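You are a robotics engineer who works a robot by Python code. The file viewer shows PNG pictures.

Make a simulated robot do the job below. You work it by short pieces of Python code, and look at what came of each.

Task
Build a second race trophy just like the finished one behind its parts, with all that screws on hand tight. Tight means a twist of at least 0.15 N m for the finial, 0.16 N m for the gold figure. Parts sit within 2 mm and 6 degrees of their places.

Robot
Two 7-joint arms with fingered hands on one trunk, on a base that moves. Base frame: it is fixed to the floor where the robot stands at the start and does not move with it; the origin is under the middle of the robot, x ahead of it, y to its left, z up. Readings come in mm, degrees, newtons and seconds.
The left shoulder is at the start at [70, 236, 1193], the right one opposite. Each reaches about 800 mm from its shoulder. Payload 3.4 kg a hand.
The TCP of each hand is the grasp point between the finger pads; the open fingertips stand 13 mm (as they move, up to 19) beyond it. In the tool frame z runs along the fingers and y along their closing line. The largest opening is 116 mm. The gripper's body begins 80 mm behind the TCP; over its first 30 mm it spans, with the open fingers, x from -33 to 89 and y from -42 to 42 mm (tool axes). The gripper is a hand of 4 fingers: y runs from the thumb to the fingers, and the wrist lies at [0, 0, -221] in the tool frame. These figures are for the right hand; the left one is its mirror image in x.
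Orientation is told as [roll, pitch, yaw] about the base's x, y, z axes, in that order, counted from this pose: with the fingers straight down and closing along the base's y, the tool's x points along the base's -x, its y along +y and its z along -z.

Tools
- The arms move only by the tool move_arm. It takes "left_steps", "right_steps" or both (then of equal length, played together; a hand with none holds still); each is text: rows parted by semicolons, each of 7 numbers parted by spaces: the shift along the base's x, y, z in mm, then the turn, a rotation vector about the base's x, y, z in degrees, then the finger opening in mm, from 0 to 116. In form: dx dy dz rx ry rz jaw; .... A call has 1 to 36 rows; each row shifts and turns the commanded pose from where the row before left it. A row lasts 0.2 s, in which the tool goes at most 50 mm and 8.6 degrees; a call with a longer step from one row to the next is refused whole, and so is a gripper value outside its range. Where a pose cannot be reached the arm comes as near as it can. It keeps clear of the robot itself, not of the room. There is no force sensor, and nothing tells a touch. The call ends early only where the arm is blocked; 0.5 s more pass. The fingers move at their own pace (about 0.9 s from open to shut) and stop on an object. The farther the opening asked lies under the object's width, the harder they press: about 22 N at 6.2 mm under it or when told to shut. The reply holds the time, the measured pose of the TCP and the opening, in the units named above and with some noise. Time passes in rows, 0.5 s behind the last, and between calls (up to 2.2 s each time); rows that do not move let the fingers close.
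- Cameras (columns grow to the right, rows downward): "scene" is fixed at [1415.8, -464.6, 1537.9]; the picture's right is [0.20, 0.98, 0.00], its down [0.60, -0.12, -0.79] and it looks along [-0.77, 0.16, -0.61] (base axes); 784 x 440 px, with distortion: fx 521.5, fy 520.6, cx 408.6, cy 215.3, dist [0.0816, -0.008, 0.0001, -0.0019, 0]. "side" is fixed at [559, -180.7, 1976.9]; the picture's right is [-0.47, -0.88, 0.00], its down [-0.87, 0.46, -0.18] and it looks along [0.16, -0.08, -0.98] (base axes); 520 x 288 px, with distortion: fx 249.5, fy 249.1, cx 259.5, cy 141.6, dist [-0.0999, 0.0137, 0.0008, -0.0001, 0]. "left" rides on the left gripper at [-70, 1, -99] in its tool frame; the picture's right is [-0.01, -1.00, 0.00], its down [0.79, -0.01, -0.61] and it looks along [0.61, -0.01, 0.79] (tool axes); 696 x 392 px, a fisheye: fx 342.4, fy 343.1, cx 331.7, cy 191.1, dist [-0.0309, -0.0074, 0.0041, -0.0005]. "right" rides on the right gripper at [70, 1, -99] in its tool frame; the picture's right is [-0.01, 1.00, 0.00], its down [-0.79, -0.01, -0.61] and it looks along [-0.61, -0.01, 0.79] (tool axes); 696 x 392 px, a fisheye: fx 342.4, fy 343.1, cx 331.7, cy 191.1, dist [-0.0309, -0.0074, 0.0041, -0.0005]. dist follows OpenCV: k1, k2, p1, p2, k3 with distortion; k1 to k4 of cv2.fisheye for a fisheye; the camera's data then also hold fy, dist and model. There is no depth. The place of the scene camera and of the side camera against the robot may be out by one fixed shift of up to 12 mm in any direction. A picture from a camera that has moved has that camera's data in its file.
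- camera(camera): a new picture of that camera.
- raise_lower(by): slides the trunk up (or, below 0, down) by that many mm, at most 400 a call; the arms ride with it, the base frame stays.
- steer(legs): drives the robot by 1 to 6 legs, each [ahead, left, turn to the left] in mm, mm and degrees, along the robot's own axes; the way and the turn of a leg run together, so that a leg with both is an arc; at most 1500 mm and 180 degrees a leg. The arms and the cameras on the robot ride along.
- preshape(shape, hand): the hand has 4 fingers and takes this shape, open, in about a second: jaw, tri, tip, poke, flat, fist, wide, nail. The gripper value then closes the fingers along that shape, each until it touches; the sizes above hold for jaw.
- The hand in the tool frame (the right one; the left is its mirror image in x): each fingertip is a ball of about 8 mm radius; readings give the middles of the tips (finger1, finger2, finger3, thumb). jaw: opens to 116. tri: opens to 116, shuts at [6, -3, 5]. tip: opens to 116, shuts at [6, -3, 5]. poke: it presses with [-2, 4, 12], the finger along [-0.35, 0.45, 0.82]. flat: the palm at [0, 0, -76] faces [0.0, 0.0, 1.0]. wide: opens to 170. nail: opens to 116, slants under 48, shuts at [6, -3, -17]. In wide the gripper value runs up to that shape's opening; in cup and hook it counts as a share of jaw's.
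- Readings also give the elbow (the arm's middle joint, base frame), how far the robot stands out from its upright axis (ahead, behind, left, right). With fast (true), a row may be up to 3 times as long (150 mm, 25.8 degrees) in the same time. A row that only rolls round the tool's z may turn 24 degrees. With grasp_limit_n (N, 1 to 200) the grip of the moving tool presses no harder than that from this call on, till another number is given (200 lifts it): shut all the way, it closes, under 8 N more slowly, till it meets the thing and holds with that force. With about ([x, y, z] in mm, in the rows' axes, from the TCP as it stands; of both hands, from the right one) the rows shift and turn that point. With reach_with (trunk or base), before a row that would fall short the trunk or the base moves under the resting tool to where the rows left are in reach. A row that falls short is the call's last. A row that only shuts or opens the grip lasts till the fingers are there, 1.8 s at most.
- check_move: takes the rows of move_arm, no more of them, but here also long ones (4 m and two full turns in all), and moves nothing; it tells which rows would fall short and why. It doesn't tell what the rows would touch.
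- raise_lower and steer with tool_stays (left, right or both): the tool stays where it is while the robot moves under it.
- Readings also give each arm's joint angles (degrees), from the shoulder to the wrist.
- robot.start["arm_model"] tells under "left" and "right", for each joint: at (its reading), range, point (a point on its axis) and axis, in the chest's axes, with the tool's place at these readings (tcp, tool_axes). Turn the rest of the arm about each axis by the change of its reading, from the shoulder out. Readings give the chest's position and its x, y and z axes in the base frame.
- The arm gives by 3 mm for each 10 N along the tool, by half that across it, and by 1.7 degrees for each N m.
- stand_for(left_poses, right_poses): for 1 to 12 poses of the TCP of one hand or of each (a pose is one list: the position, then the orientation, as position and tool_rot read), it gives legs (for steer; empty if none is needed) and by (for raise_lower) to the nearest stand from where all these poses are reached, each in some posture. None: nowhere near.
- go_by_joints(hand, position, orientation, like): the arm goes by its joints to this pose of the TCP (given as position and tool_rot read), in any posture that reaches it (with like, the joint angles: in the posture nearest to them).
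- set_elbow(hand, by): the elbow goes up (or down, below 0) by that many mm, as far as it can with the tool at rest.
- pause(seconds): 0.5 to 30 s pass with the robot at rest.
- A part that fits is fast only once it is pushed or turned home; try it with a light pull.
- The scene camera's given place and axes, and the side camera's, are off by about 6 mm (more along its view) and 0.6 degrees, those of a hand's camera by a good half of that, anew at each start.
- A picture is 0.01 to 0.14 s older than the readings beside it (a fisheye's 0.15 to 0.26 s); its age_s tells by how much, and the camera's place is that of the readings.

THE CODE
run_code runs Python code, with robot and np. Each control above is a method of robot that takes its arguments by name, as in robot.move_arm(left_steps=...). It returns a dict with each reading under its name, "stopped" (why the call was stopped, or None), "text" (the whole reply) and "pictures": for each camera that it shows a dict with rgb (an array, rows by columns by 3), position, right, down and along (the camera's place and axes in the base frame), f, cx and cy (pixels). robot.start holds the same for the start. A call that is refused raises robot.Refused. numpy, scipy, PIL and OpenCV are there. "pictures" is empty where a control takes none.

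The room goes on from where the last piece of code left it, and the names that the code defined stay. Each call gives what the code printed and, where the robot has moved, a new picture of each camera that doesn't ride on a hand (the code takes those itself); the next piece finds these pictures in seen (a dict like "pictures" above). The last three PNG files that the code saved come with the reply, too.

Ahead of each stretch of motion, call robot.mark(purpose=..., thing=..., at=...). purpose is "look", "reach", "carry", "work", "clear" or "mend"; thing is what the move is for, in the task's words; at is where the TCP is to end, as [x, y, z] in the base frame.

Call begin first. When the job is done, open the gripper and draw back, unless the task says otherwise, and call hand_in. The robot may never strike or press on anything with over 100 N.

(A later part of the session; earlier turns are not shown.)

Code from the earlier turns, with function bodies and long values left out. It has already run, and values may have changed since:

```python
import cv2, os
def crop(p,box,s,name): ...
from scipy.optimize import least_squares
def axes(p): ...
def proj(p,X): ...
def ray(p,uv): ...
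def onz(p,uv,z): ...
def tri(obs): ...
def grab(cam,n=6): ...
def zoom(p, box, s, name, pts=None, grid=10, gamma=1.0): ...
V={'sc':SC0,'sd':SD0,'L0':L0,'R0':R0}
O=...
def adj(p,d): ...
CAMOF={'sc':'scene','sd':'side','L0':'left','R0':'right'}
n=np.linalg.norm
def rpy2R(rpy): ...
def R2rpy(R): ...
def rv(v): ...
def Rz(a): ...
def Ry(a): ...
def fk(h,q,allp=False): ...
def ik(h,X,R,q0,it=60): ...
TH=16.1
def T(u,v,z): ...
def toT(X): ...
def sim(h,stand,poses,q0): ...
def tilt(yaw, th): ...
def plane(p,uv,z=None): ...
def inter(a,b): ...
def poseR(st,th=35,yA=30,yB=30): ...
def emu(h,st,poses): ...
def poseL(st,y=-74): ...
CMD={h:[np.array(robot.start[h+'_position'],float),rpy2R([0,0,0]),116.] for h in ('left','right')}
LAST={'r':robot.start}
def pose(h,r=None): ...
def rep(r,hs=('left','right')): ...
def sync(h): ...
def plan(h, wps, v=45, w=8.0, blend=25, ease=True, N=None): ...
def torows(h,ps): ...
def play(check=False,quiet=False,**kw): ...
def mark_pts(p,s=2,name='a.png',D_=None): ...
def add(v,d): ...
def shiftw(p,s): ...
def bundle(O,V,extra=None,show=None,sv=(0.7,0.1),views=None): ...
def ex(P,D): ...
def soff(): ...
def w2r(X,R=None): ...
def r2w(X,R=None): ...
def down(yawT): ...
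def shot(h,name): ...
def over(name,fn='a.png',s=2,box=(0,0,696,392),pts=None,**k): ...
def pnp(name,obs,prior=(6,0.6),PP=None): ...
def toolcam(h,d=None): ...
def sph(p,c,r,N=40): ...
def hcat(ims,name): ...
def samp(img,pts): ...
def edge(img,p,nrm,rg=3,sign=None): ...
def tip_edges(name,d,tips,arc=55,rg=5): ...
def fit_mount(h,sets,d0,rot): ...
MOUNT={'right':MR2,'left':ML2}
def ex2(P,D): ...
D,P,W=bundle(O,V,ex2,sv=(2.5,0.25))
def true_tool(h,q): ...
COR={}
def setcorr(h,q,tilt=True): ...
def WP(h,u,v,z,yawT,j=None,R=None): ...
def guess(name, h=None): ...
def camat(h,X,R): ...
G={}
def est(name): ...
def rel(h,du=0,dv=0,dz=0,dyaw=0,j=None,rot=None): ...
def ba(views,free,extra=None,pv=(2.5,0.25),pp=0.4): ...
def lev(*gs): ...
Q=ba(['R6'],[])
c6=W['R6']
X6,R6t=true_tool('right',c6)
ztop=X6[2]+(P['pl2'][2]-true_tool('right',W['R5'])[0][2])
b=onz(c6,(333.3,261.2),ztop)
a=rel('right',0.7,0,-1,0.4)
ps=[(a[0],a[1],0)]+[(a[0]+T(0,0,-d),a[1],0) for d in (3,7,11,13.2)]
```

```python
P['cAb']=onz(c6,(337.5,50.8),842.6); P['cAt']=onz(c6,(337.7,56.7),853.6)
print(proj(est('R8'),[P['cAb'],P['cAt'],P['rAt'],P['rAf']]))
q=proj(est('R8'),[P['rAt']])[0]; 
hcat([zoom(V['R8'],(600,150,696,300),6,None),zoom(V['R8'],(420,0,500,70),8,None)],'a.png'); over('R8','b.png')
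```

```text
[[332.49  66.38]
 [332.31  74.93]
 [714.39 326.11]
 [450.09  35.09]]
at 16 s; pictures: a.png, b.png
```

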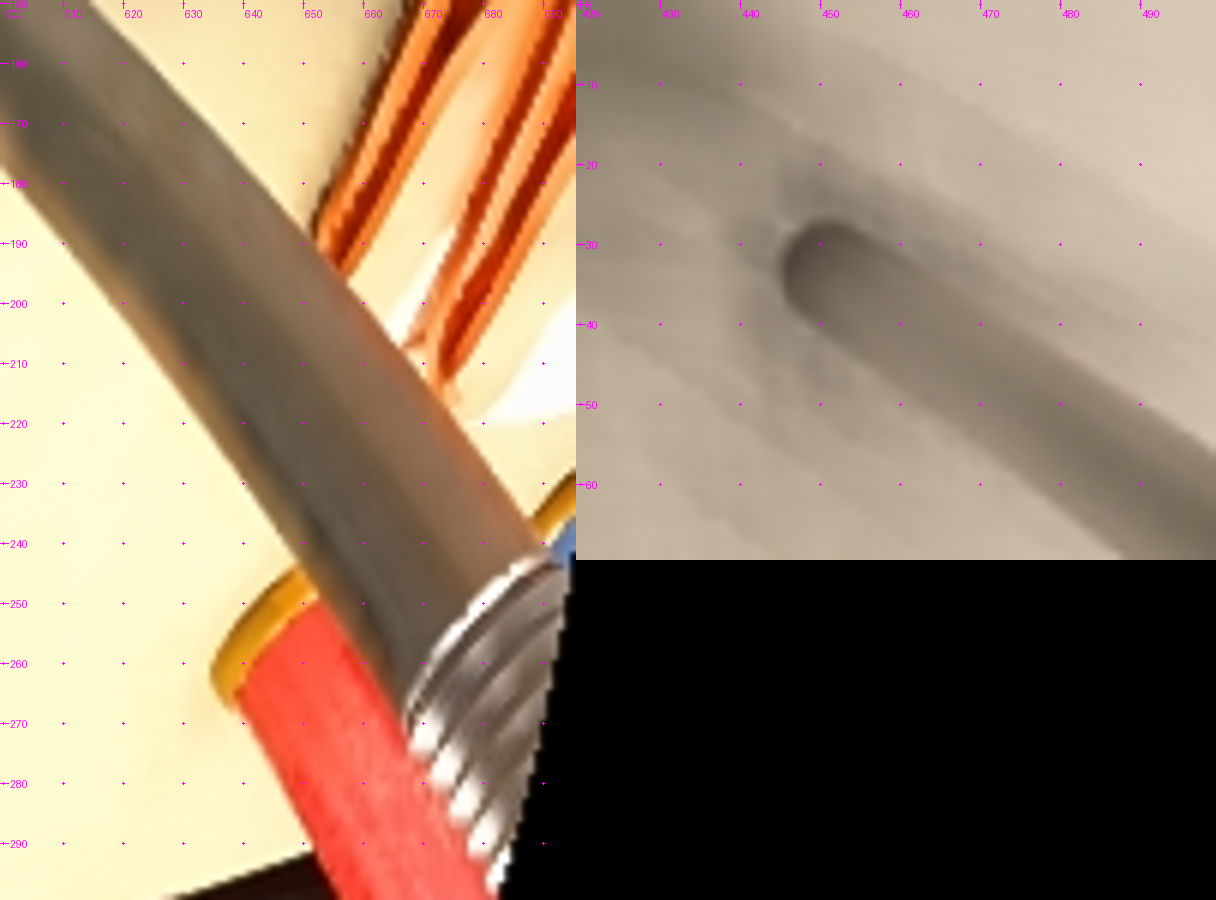

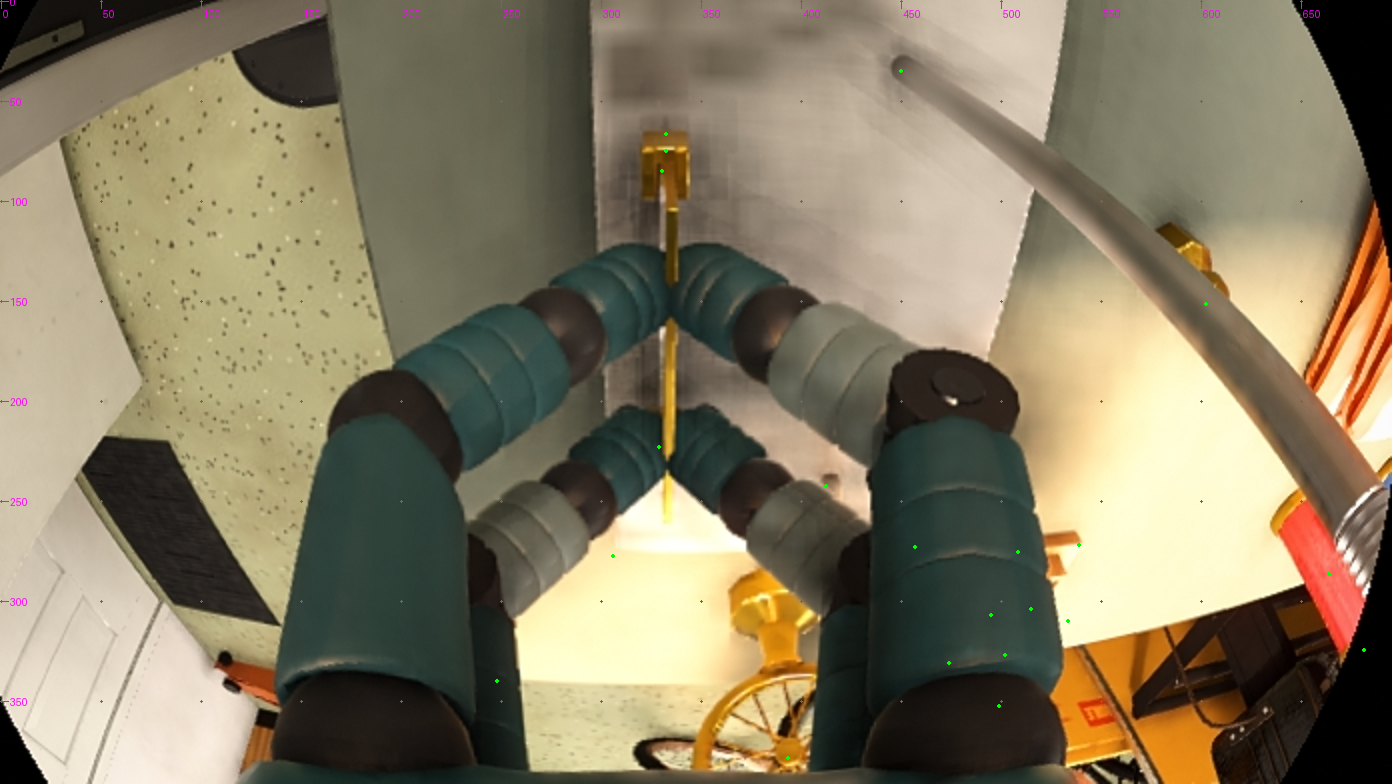

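```python
a=rel('right',0,0,-1.2)
robot.mark(purpose='work',thing='name plate',at=list(a[0]))
r=play(right=[(a[0],a[1],0)],quiet=True)
shot('right','R9')
def flow(a,b,box):
    x0,y0,x1,y1=box; g=lambda p:cv2.cvtColor(p['rgb'],cv2.COLOR_RGB2GRAY).astype(np.float32)[y0:y1,x0:x1]
    M=np.eye(2,3,dtype=np.float32); cc,M=cv2.findTransformECC(g(a),g(b),M,cv2.MOTION_TRANSLATION,(3,100,1e-6)); return M[:,2]
print(flow(V['R8'],V['R9'],(315,58,350,80)),flow(V['R8'],V['R9'],(435,15,470,50)),flow(V['R8'],V['R9'],(325,100,345,115)),flow(V['R8'],V['R9'],(325,250,345,270)))
robot.mark(purpose='clear',thing='name plate',at=list(rel('right',dz=45)[0]))
r=play(right=[(a[0],a[1],26)]+plan('right',[rel('right',dz=45,j=26)],v=25,ease=False)[-1:])
shot('right','R10'); G['R10']=guess('R10')
hcat([zoom(V['R10'],(305,20,365,125),10,None,gamma=1.0),zoom(V['R10'],(305,125,365,230),10,None)],'a.png')
zoom(grab('scene',4),(360,130,470,240),9,'b.png')
```

```text
R9 cam in tool [ 70.69   0.36 -99.58] axes [[-0.0096, 1.0, -0.0024], [-0.7959, -0.0091, -0.6054], [-0.6054, -0.0039, 0.7959]]
Traceback (most recent call last):
  File "code30", line 9, in <module>
    print(flow(V['R8'],V['R9'],(315,58,350,80)),flow(V['R8'],V['R9'],(435,15,470,50)),flow(V['R8'],V['R9'],(325,100,345,115)),flow(V['R8'],V['R9'],(325,250,345,270)))
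                                                                                                                              ~~~~^^^^^^^^^^^^^^^^^^^^^^^^^^^^^^^^^^^
  File "code30", line 8, in flow
    M=np.eye(2,3,dtype=np.float32); cc,M=cv2.findTransformECC(g(a),g(b),M,cv2.MOTION_TRANSLATION,(3,100,1e-6)); return M[:,2]
                                         ~~~~~~~~~~~~~~~~~~~~^^^^^^^^^^^^^^^^^^^^^^^^^^^^^^^^^^^^^^^^^^^^^^^^^
cv2.error: OpenCV(4.12.0) /io/opencv/modules/video/src/ecc.cpp:574: error: (-7:Iterations do not converge) NaN encountered. in function 'findTransformECC'
at 17 s; pictures: scene, side
```

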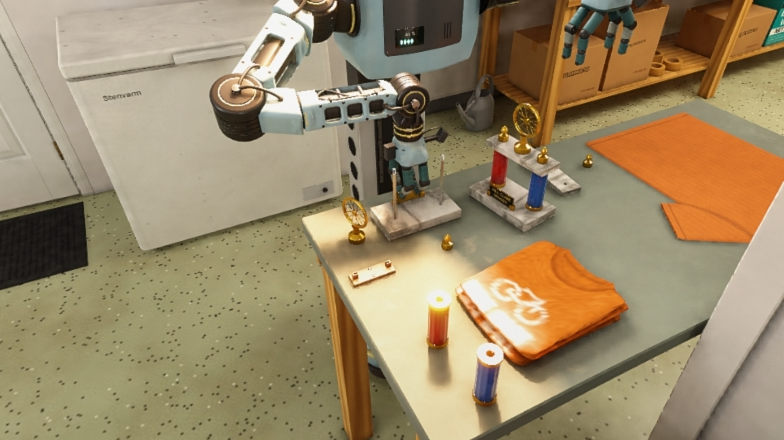

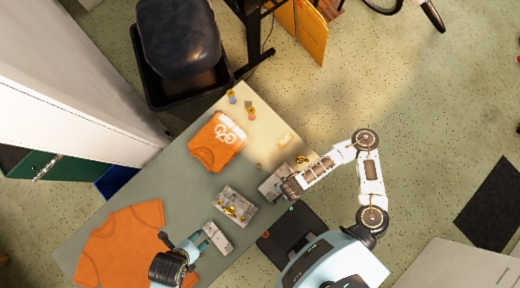

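```python
def flow(a,b,box):
    x0,y0,x1,y1=box; A=a['rgb'].astype(float); B=b['rgb'].astype(float)
    yy,xx=np.mgrid[y0:y1,x0:x1]; g=np.stack([xx,yy],-1).astype(float); t=samp(A,g); t=t-t.mean((0,1))
    def f(d):
        s=samp(B,g+d); return (s-s.mean((0,1))-t).ravel()
    return least_squares(f,[0.01,0.01],diff_step=None,x_scale=1,loss='soft_l1',f_scale=10).x
print([flow(V['R8'],V['R9'],b) for b in [(315,58,350,80),(435,15,470,50),(650,225,690,280),(325,100,345,115),(325,250,345,270)]])
rep(LAST['r'],['right'])
```

```text
[array([0.01, 1.34]), array([1.37, 0.75]), array([0.5 , 0.31]), array([-0.06,  1.04]), array([0.01, 0.32])]
t 16.7 stopped None
right T [ 408.41 -405.36  872.3 ] rot [-0.1, 0.1, -73.6] open 0.1 q [58.9, 52.6, -82.4, 135.3, 64.4, -90.8, 80.9] | meas-cmd [-0.61  0.78  2.53] [-0.07  0.31 -0.13]
at 17 s; pictures: none, as the robot has not moved
```

```python
X,R,_=CMD['right']
robot.mark(purpose='clear',thing='name plate',at=list(X+T(0,0,55)))
r=play(right=[(X,R,26),(X+T(0,0,20),R,30),(X+T(5,0,55),R,40)])
shot('right','R10'); G['R10']=guess('R10')
hcat([zoom(V['R10'],(295,20,355,125),10,None,gamma=1.0),zoom(V['R10'],(295,125,355,230),10,None)],'a.png')
zoom(grab('scene',4),(360,130,470,240),9,'b.png')
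```

```text
t 18.8 stopped None
right T [ 413.24 -405.92  924.1 ] rot [-0.1, 0.1, -73.6] open 40.6 q [63.8, 52.7, -75.9, 138.0, 74.1, -96.6, 82.0] | meas-cmd [-0.77  0.21 -0.67] [-0.07  0.31 -0.13]
R10 cam in tool [ 70.56   0.11 -99.98] axes [[-0.0097, 1.0, -0.0023], [-0.7951, -0.0091, -0.6064], [-0.6064, -0.0041, 0.7951]]
at 19 s; pictures: scene, side, a.png, b.png
```

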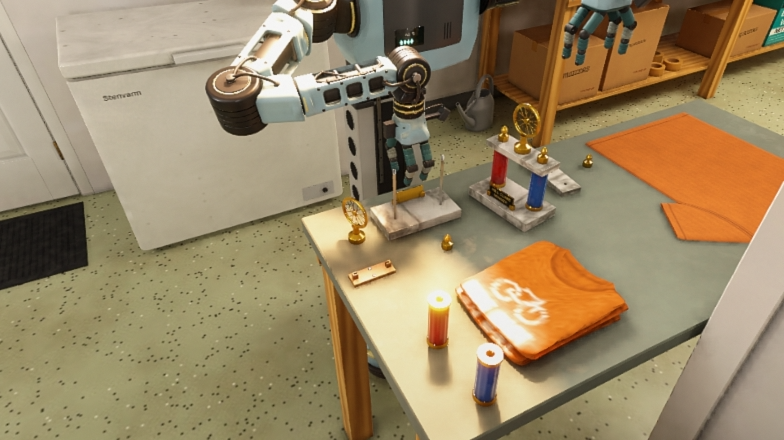

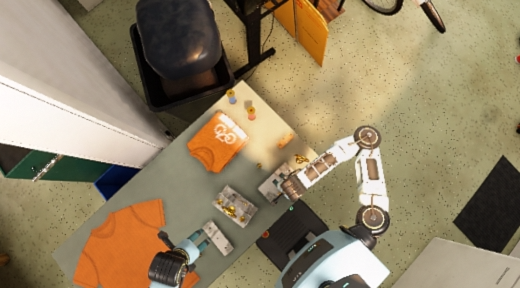

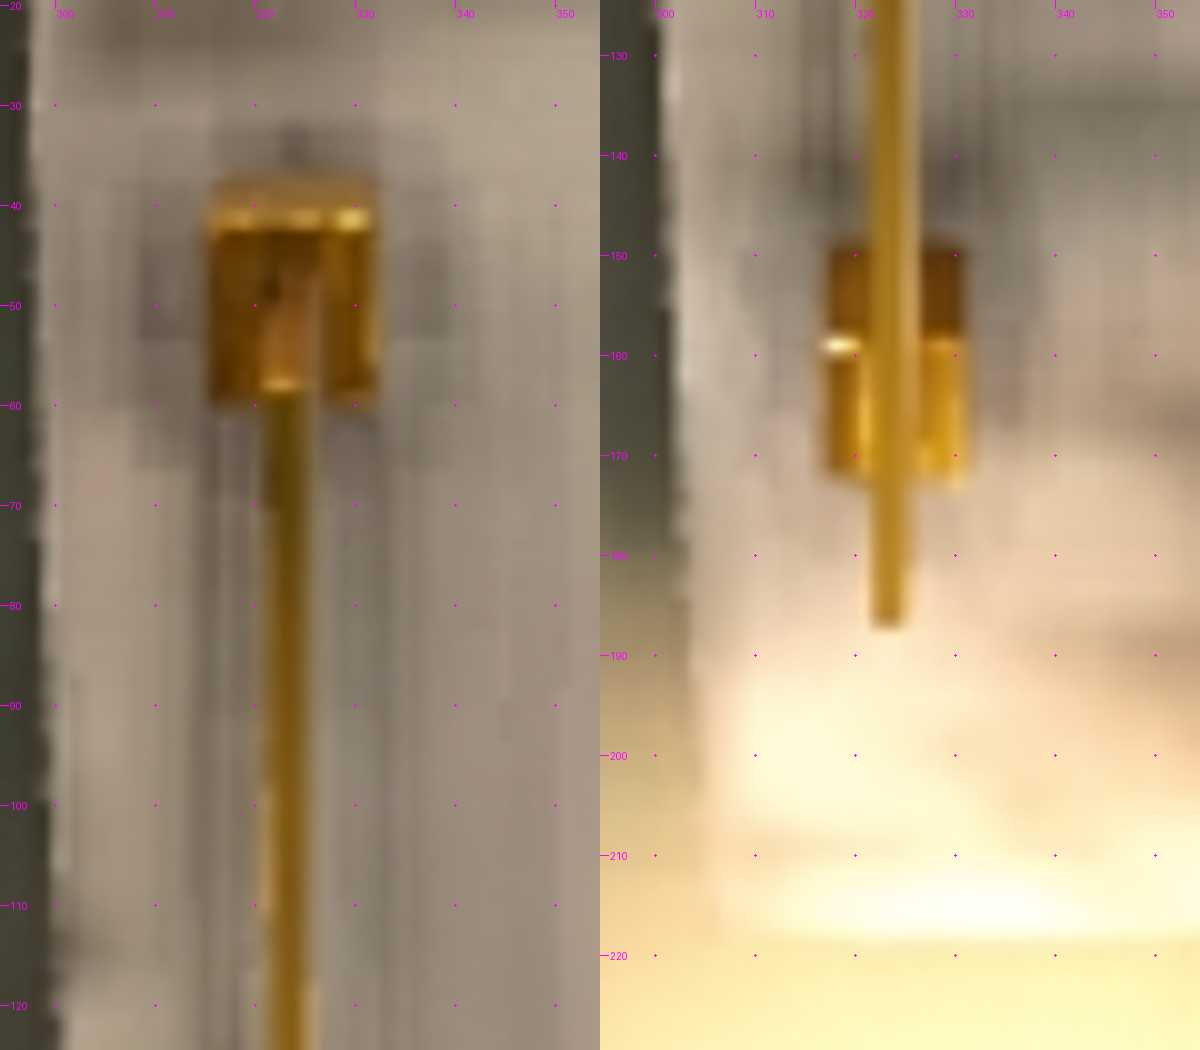

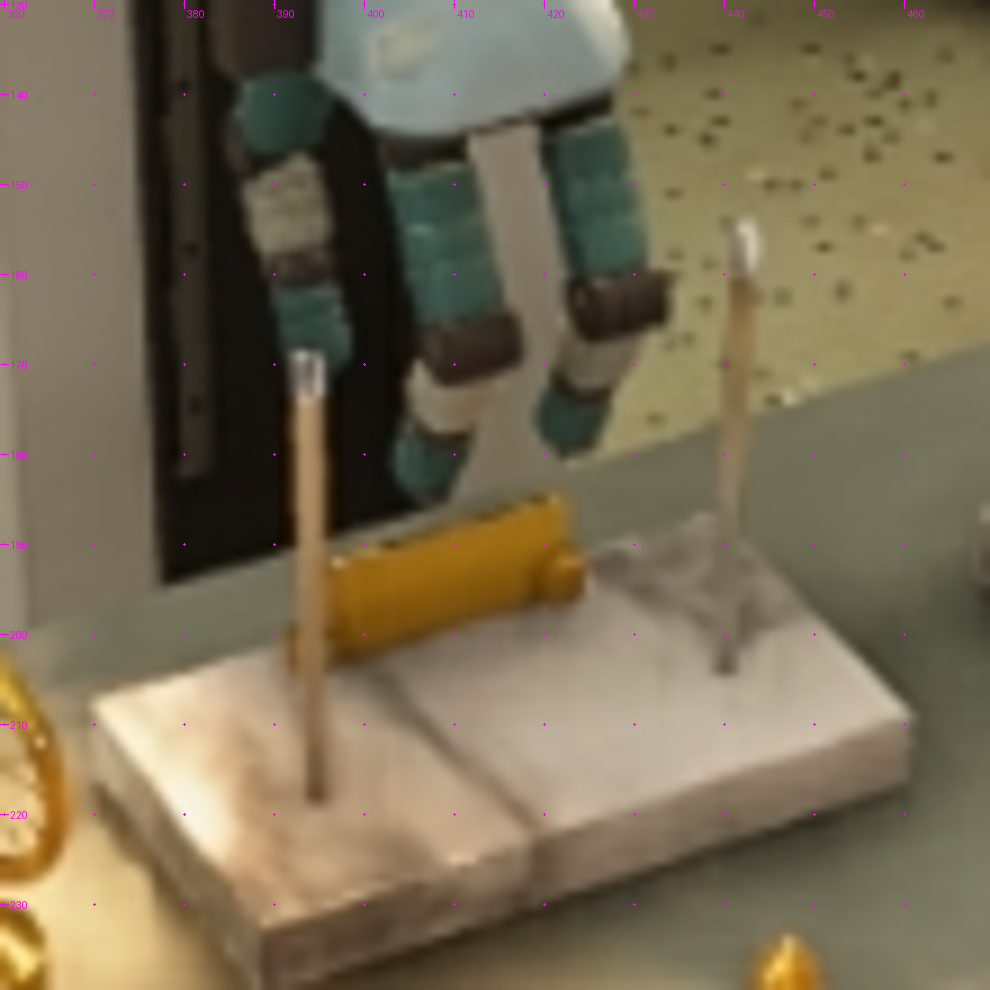

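```python
red=toT(P['red']); print(red)
ps=plan('right',[WP('right',470,-406.5,960,-90,40),WP('right',560,-420,985,-90,50),WP('right',red[0]-45,red[1],965,-90,62)],v=45)
for p_ in ps: print(toT(p_[0]-COR['right'][0]))
play(check=True,right=ps)
robot.mark(purpose='reach',thing='red column',at=list(WP('right',red[0],red[1],902,-90)[0]))
r=play(right=ps)
def drive(a,keep=()):
    before={h:pose(h) for h in ('left','right')}; b0=np.array(LAST['r']['robot x, y, heading'])
    r=robot.steer(legs=[[a,0,0]]); LAST['r']=r; b1=np.array(r['robot x, y, heading']); print('base',b0,b1,toT(np.r_[b1[:2]-b0[:2],0]),r['stopped'])
    A=Rz(b1[2]-b0[2])
    for h in ('left','right'):
        CMD[h][0]=A@(CMD[h][0]-np.r_[b0[:2],0])+np.r_[b1[:2],0]; CMD[h][1]=A@CMD[h][1]
    rep(r)
drive(45)
shot('right','R11'); G['R11']=guess('R11'); over('R11')
```

```text
[ 756.04 -532.78  919.14]
[ 433.75 -406.03  936.64]
[ 471.24 -407.48  958.21]
[ 512.04 -412.81  971.68]
[ 552.96 -420.98  981.64]
[ 589.42 -441.97  981.1 ]
[ 624.17 -467.92  976.5 ]
[ 658.92 -493.86  971.9 ]
[ 693.66 -519.81  967.3 ]
[ 711.04 -532.78  965.  ]
9 rows: every row is in reach
right fingertips at the last pose, as now bent (base frame): [[851.0, -290.0, 961.0], [862.0, -326.0, 961.0], [808.0, -341.0, 961.0], [798.0, -305.0, 960.0]]
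t 21.2 stopped None
right T [ 708.73 -534.3   964.7 ] rot [-0.3, 0.4, -74.1] open 60.8 q [79.7, 31.7, -70.6, 56.1, 75.4, -96.5, 22.2] | meas-cmd [-0.91 -1.17 -0.25] [0.16 0.12 0.13]
base [ 171.2 -228.2   15.8] [ 217.  -210.    16.1] [49.05  4.79  0.  ] None
t 22.9 stopped None
left T [ 542.52  -40.23 1142.3 ] rot [0.1, 0.0, 16.0] open 89.7 q [110.4, 59.0, -81.6, 113.5, -69.2, 109.0, -31.1] | meas-cmd [-5.75 -5.91 -0.3 ] [-0.04 -0.22 -0.4 ]
right T [ 751.9  -533.64  964.4 ] rot [-0.1, 0.2, -74.1] open 60.9 q [79.6, 32.0, -70.7, 56.7, 75.3, -96.3, 22.6] | meas-cmd [-8.17 -8.49 -0.55] [ 0.02 -0.13 -0.17]
R11 cam in tool [ 69.67   1.38 -99.06] axes [[-0.0116, 0.9999, -0.0004], [-0.7954, -0.0094, -0.6061], [-0.606, -0.0067, 0.7954]]
at 23 s; pictures: scene, side, a.png
```

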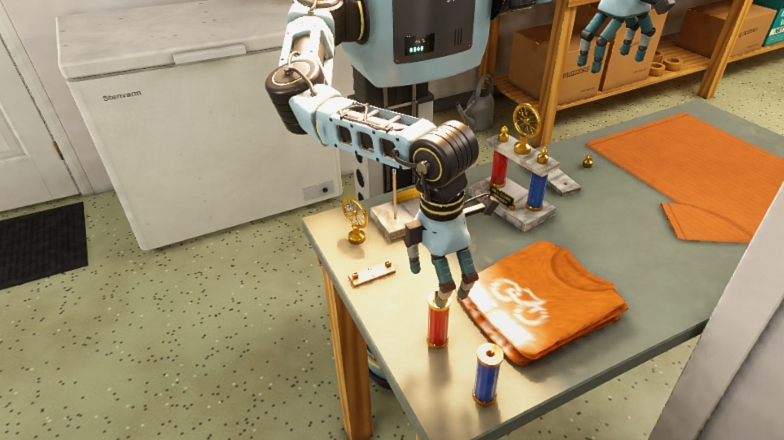

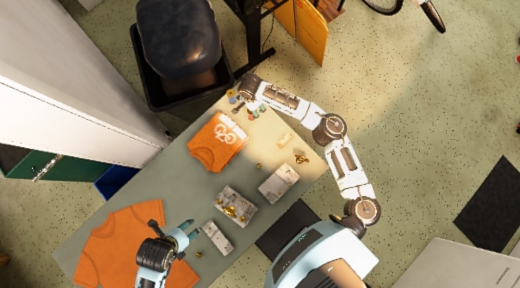

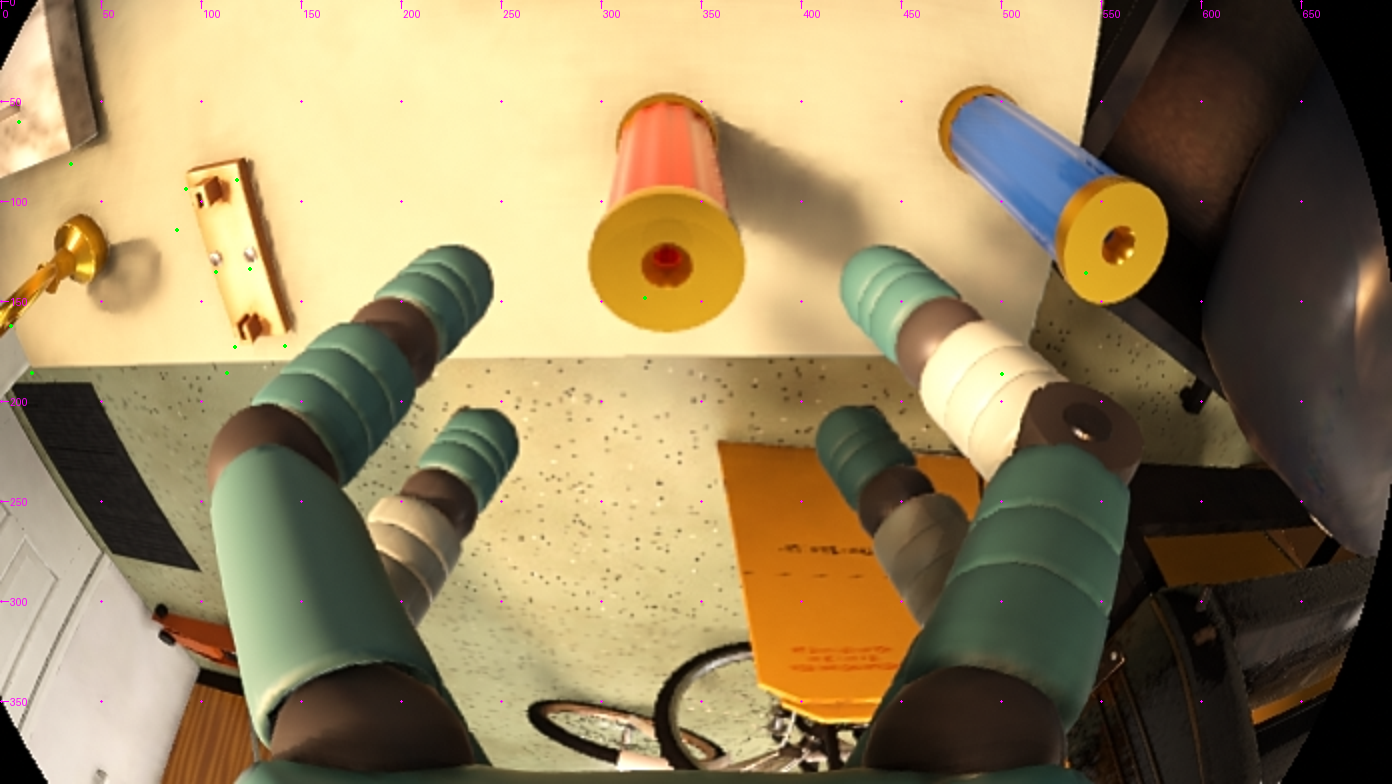

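```python
sync('left');sync('right')
def drive(a):
    before={h:pose(h) for h in ('left','right')}
    r=robot.steer(legs=[[a,0,0]]); LAST['r']=r
    for h in ('left','right'):
        X,R=pose(h); CMD[h][0]=CMD[h][0]+X-before[h][0]
    rep(r)
R11=V['R11']
zoom(R11,(280,35,390,175),8,'a.png'); zoom(R11,(455,30,600,190),7,'b.png'); zoom(R11,(0,40,160,195),7,'c.png',gamma=1.5)
```

```text
at 23 s; pictures: a.png, b.png, c.png
```

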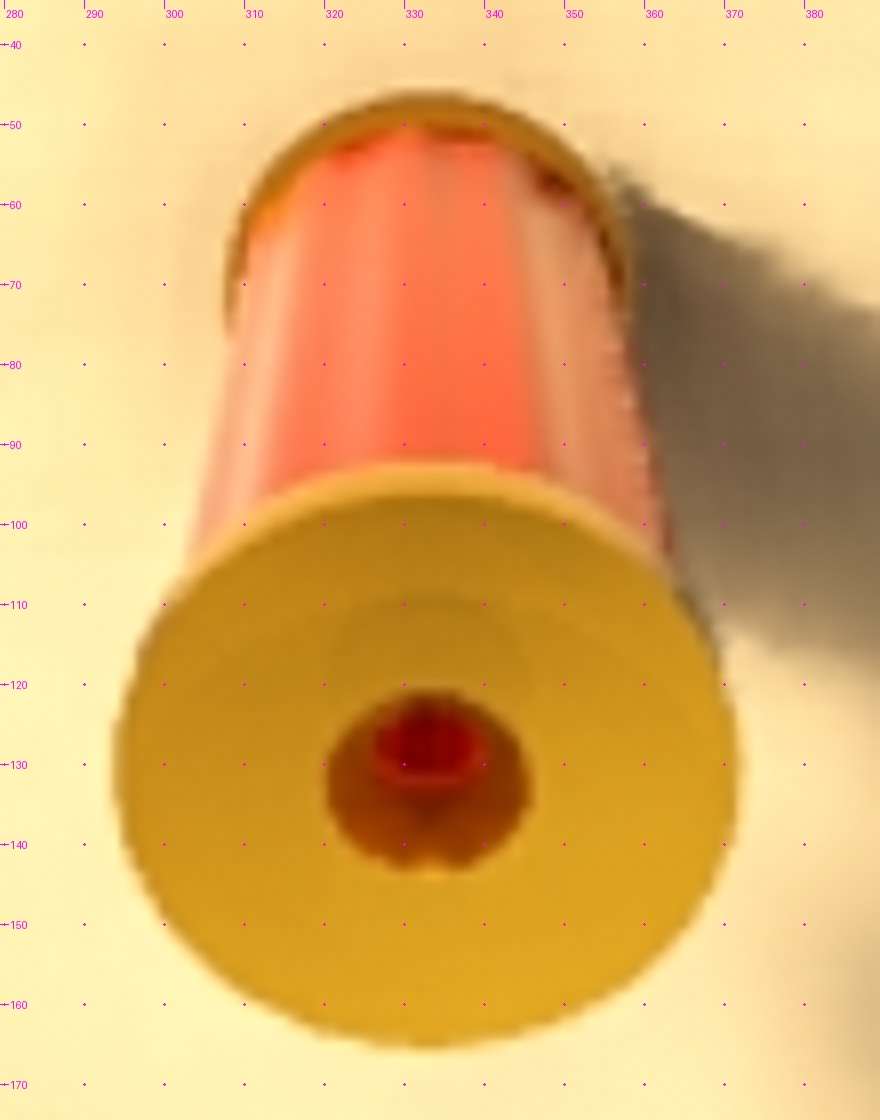

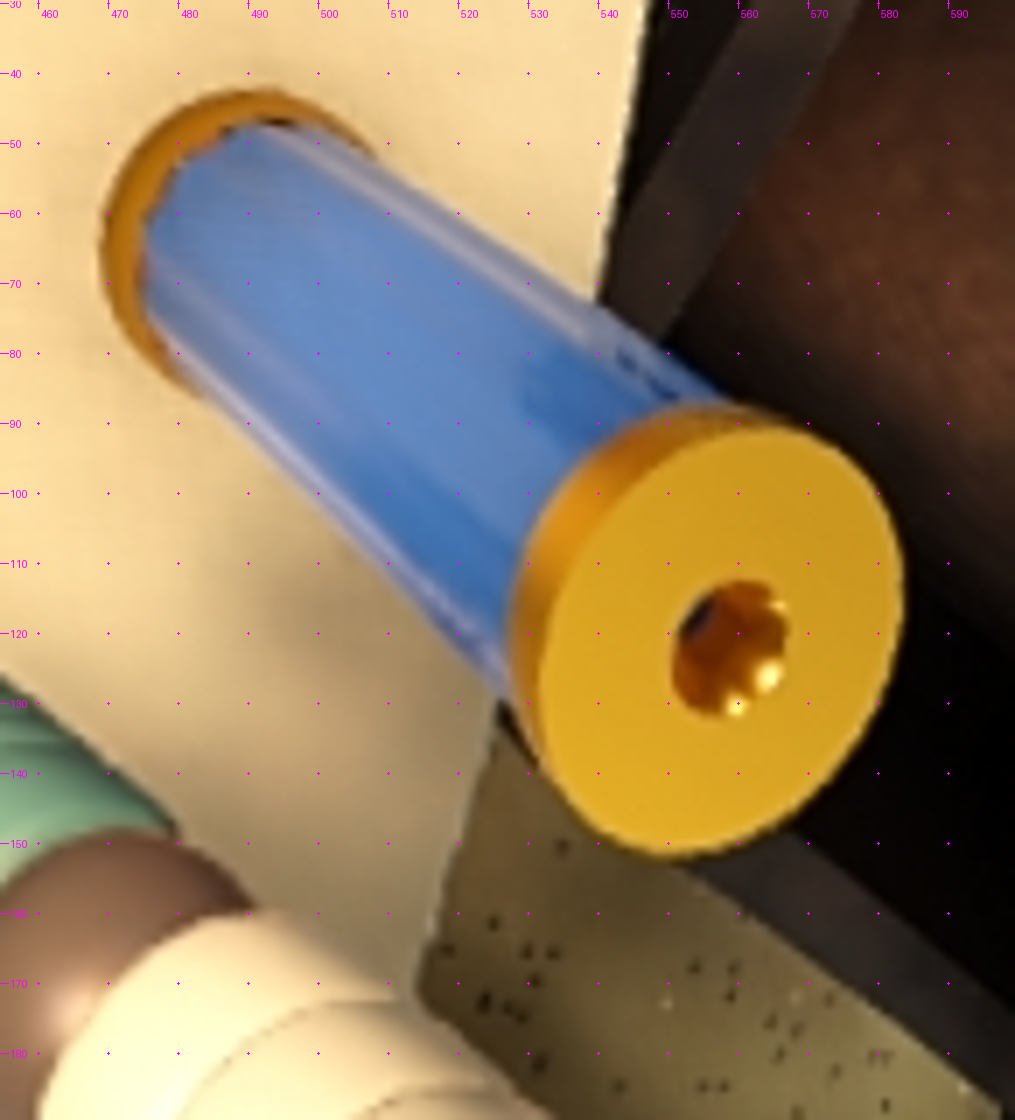

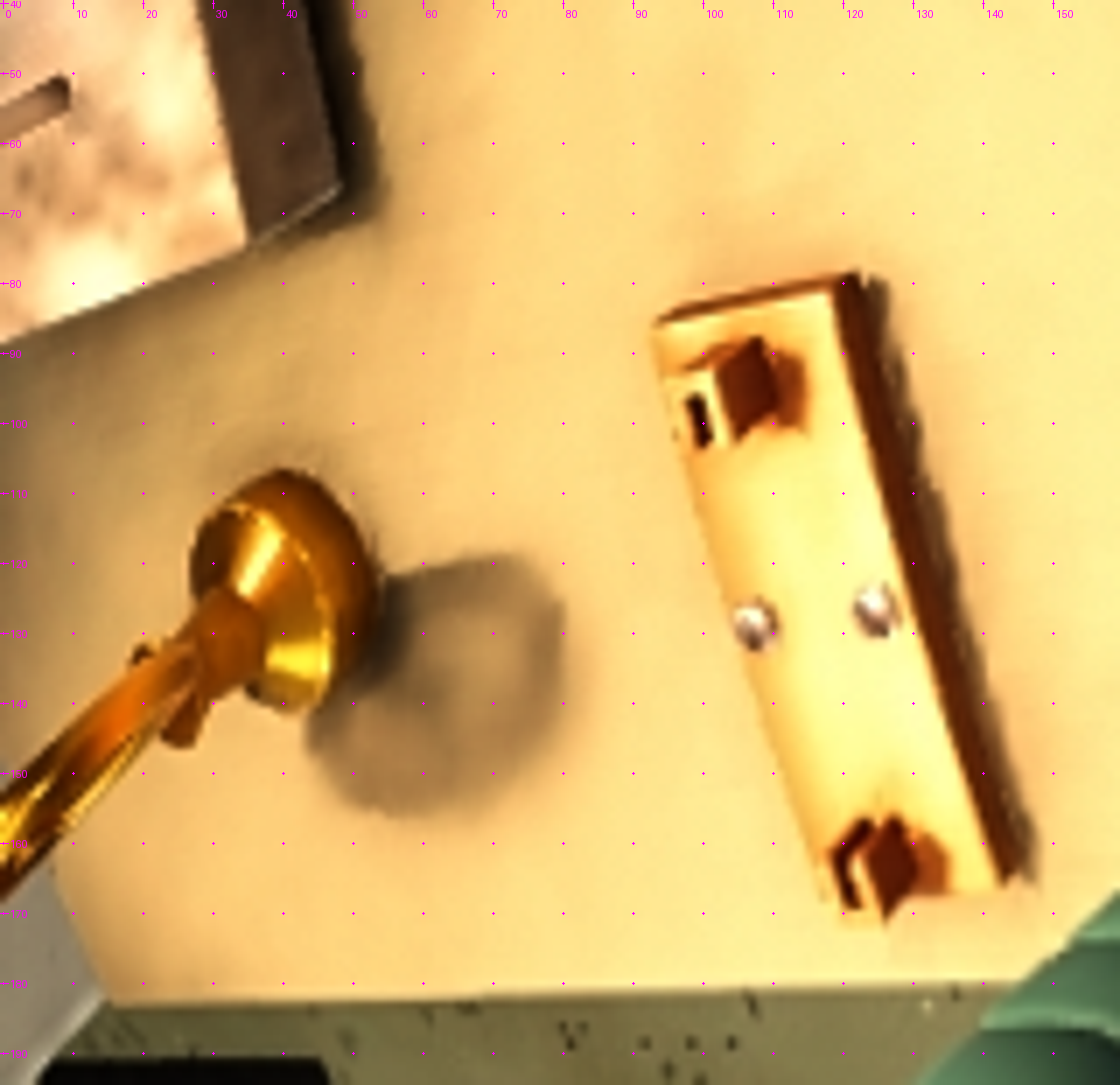

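```python
add('R11',{'red':(333,132.2),'blue':(558.8,122.2),'B4':(34.8,74.5),'rBf':(7.5,53),'h1':(92.8,86),'h2':(118.4,81),'scr':(107.4,128.8),'scr2':(124.6,126.7),'tab1':(15.3,183.2)})
Q=ba(['R11'],[],pv=(8,0.4))
c=W['R11']
def circ(cn,r,N=48,R=np.eye(3),a0=0,a1=360):
    t=np.radians(np.linspace(a0,a1,N,endpoint=False)); return cn+r*(np.outer(np.cos(t),R[:,0])+np.outer(np.sin(t),R[:,1]))
print('ring',n(onz(c,(293.5,131),919.1)-onz(c,(372.3,130.5),919.1)),'csk',n(onz(c,(320.2,132),919.1)-onz(c,(346,132),919.1)),'bottom ring',n(onz(c,(307.3,72),822)-onz(c,(358.8,70),822)))
print('top centre',toT((onz(c,(333,96.3),919.1)+onz(c,(333,165.7),919.1))/2),toT(onz(c,(333,132.2),919.1)),'bottom front',toT(onz(c,(333,45.8),819.1)))
setcorr('right',c)
red=toT(onz(c,(333,132.2),919.1))
ps=plan('right',[WP('right',red[0],red[1],935,-90,56),WP('right',red[0],red[1],903,-90,50)],v=22)
play(check=True,right=ps)
r=play(right=ps)
shot('right','R12'); G['R12']=guess('R12')
over('R12',pts=np.vstack([circ(T(red[0],red[1],919.1),18.9),circ(T(red[0],red[1],819.1),18.9)]))
```

```text
R11 d [ -4.1  -10.72  -3.68] TCP [ 756.35 -535.31  961.16] [ -0.18   0.12 -90.23] {}
ring 36.710130671958694 csk 11.996866881332657 bottom ring 37.087354116624304
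top centre [ 756.32 -532.54  919.1 ] [ 756.32 -532.24  919.1 ] bottom front [ 756.23 -513.78  819.1 ]
true TCP [ 756.35 -535.31  961.16] rot(T) [ -0.18   0.12 -90.23] cmd-true [-4.45  1.66  3.24] [ 0.08 -0.08  0.03]
4 rows: every row is in reach
right fingertips at the last pose, as now bent (base frame): [[903.0, -273.0, 902.0], [913.0, -309.0, 901.0], [838.0, -331.0, 901.0], [828.0, -294.0, 900.0]]
t 24.1 stopped None
right T [ 752.94 -529.68  906.  ] rot [-0.2, 0.3, -74.2] open 50.0 q [74.1, 30.3, -71.3, 54.3, 73.1, -90.3, 21.8] | meas-cmd [ 1.07  0.9  -0.24] [ 0.14  0.34 -0.32]
R12 cam in tool [ 70.32   3.09 -98.64] axes [[-0.0086, 1.0, -0.0007], [-0.7943, -0.0072, -0.6075], [-0.6074, -0.0047, 0.7943]]
at 24 s; pictures: scene, side, a.png
```

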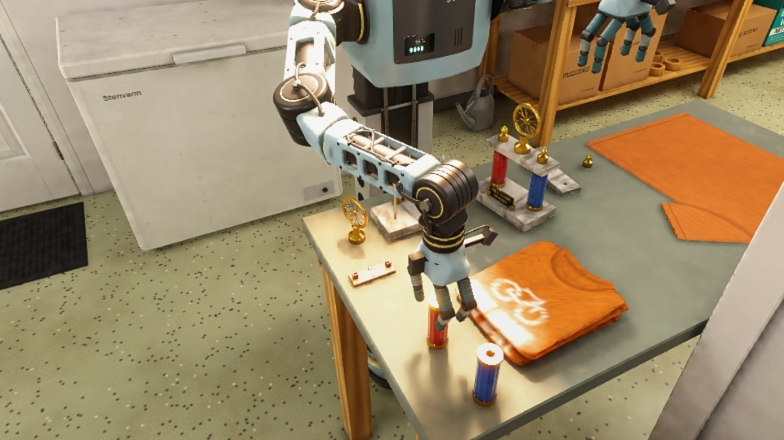

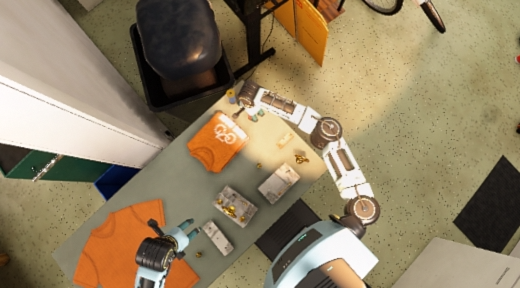

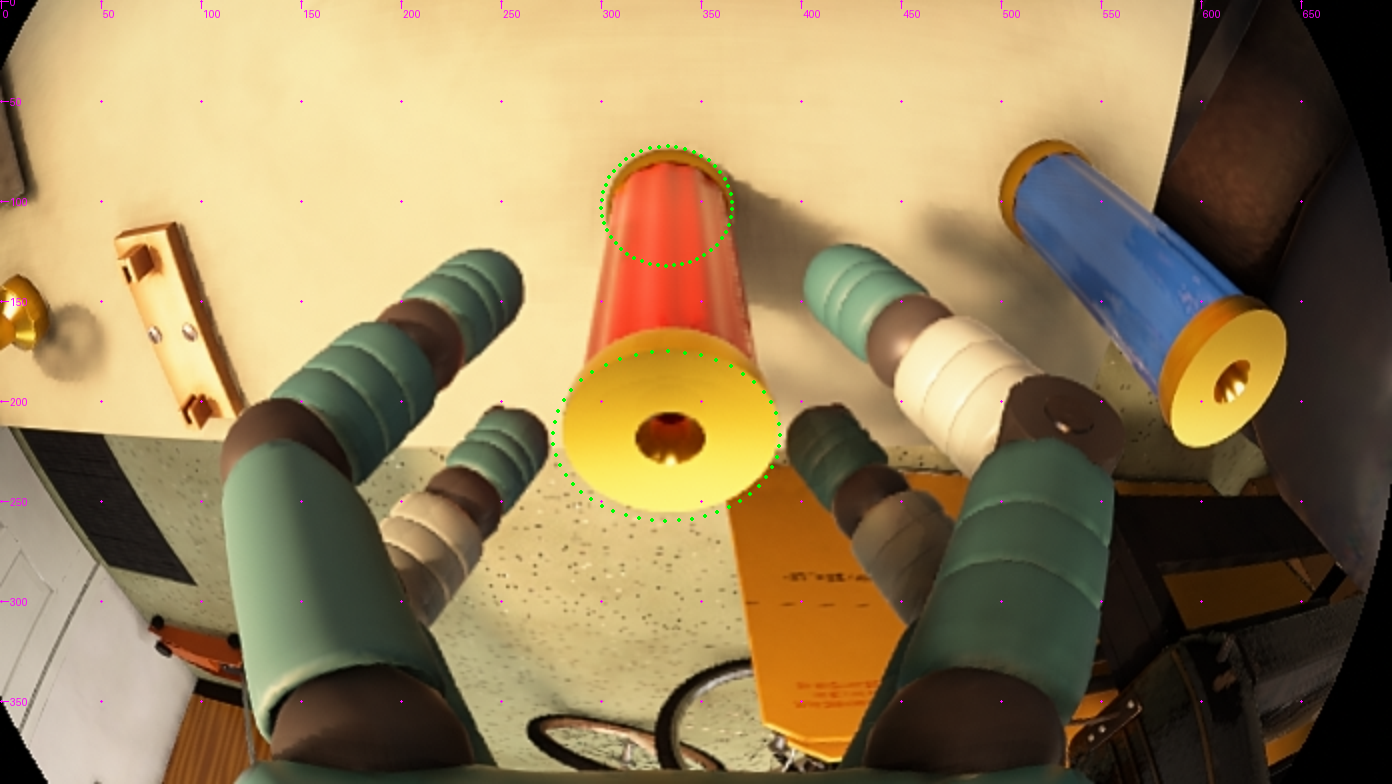

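```python
X,R,_=CMD['right']
r=play(right=[(X,R,0)],grasp_limit_n=12)
print(r['right_fingertips'])
shot('right','R13'); G['R13']=guess('R13')
over('R13',pts=np.vstack([circ(T(red[0],red[1],919.1),18.35),circ(T(red[0],red[1],819.1),18.35)]))
```

```text
t 26.1 stopped None
right T [ 753.14 -529.73  906.  ] rot [-0.2, 0.3, -74.2] open 16.3 q [74.1, 30.3, -71.3, 54.3, 73.1, -90.3, 21.8] | meas-cmd [ 1.26  0.85 -0.24] [ 0.14  0.34 -0.32]
[[18.4, 12.7, 4.3], [-18.4, 15.8, 3.9], [-18.8, -17.7, 5.2], [19.1, -13.4, 4.0]]
R13 cam in tool [ 70.35   2.99 -98.64] axes [[-0.0085, 1.0, -0.0013], [-0.7945, -0.0075, -0.6073], [-0.6073, -0.0041, 0.7945]]
at 26 s; pictures: scene, side, a.png
```

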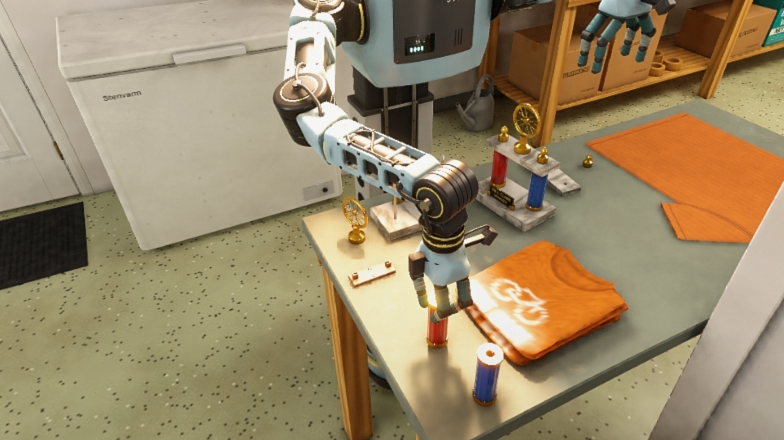

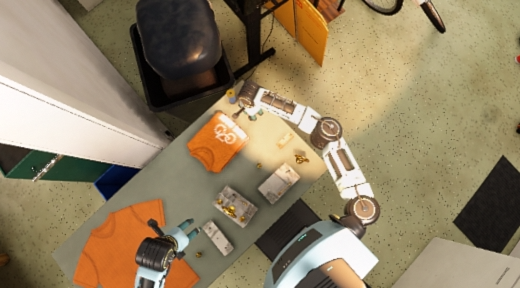

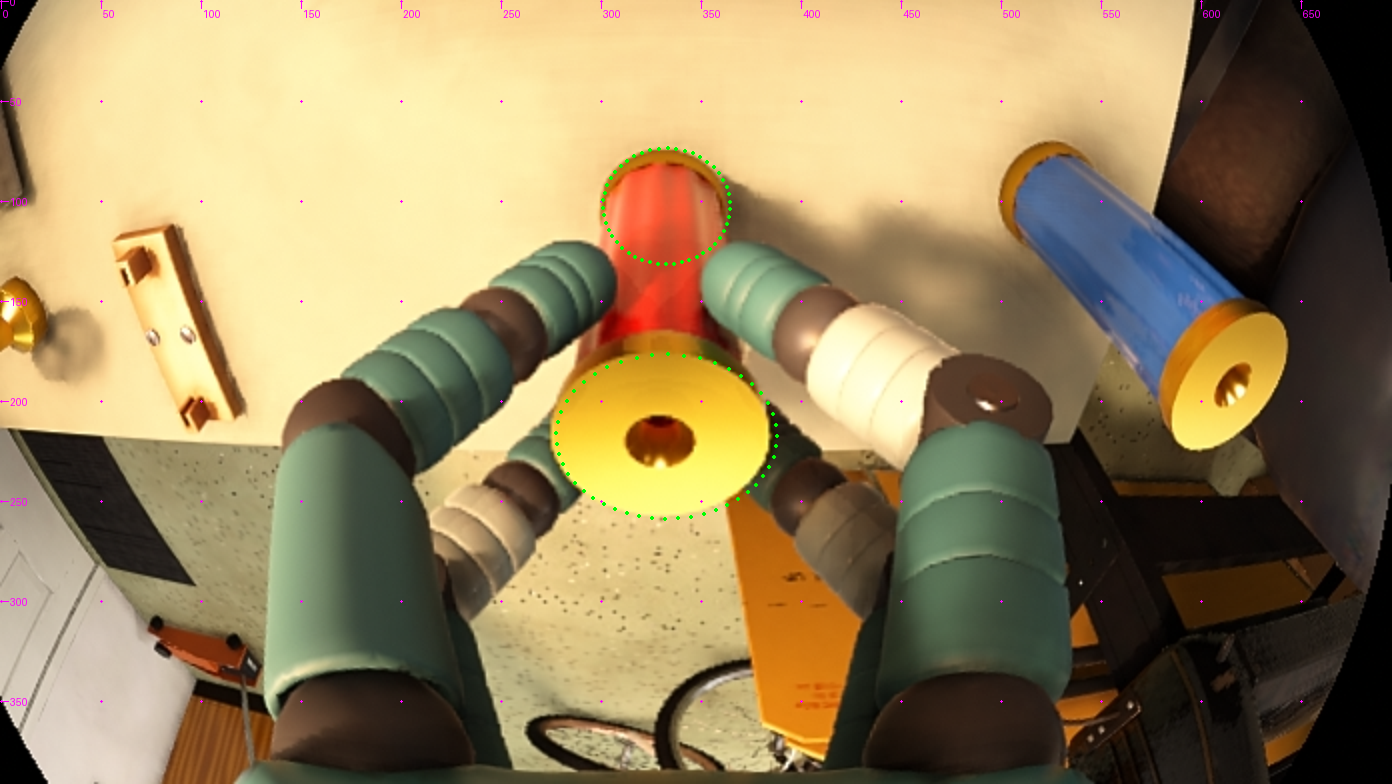

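```python
rA=toT(P['rAt']); rB=toT(P['rBt']); print(rA,rB)
ps=plan('right',[rel('right',dz=45),WP('right',640,-465,1050,-90),WP('right',rA[0]+25,rA[1]-14,1075,-90),WP('right',rA[0],rA[1],1068,-90)],v=45,blend=30)
for p_ in ps: print(toT(p_[0]-COR['right'][0]))
play(check=True,right=ps)
robot.mark(purpose='carry',thing='red column',at=list(WP('right',rA[0],rA[1],927,-90)[0]))
r=play(right=ps); print(r['right_fingertips'])
shot('right','R14'); G['R14']=guess('R14')
over('R14')
SC=grab('scene',4); zoom(SC,(370,70,500,240),7,'b.png')
```

```text
[ 455.25 -351.16  967.87] [ 454.63 -461.94  968.22]
[ 756.32 -532.24  924.66]
[ 741.55 -523.7   959.52]
[ 712.67 -507.01  986.28]
[ 682.8  -489.74 1012.47]
[ 652.65 -472.24 1037.82]
[ 619.22 -451.99 1052.87]
[ 582.92 -429.33 1058.93]
[ 546.5  -406.57 1064.63]
[ 510.08 -383.81 1070.33]
[ 473.59 -361.59 1072.06]
[ 455.25 -351.16 1068.  ]
11 rows: every row is in reach
right fingertips at the last pose, as now bent (base frame): [[538.0, -190.0, 1067.0], [552.0, -225.0, 1066.0], [520.0, -234.0, 1065.0], [512.0, -197.0, 1066.0]]
t 28.9 stopped None
right T [ 452.57 -350.45 1071.  ] rot [0.2, 0.0, -74.0] open 15.5 q [97.2, 38.1, -75.5, 130.6, 106.4, -100.4, 94.8] | meas-cmd [ 1.77 -0.95 -0.24] [-0.04 -0.13 -0.13]
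[[19.1, 10.3, 2.7], [-18.6, 13.6, 4.4], [-19.0, -16.1, 3.5], [18.9, -10.5, 2.8]]
R14 cam in tool [ 70.69   0.53 -97.6 ] axes [[-0.0095, 1.0, -0.0016], [-0.7953, -0.0085, -0.6061], [-0.6061, -0.0045, 0.7954]]
at 29 s; pictures: scene, side, a.png, b.png
```

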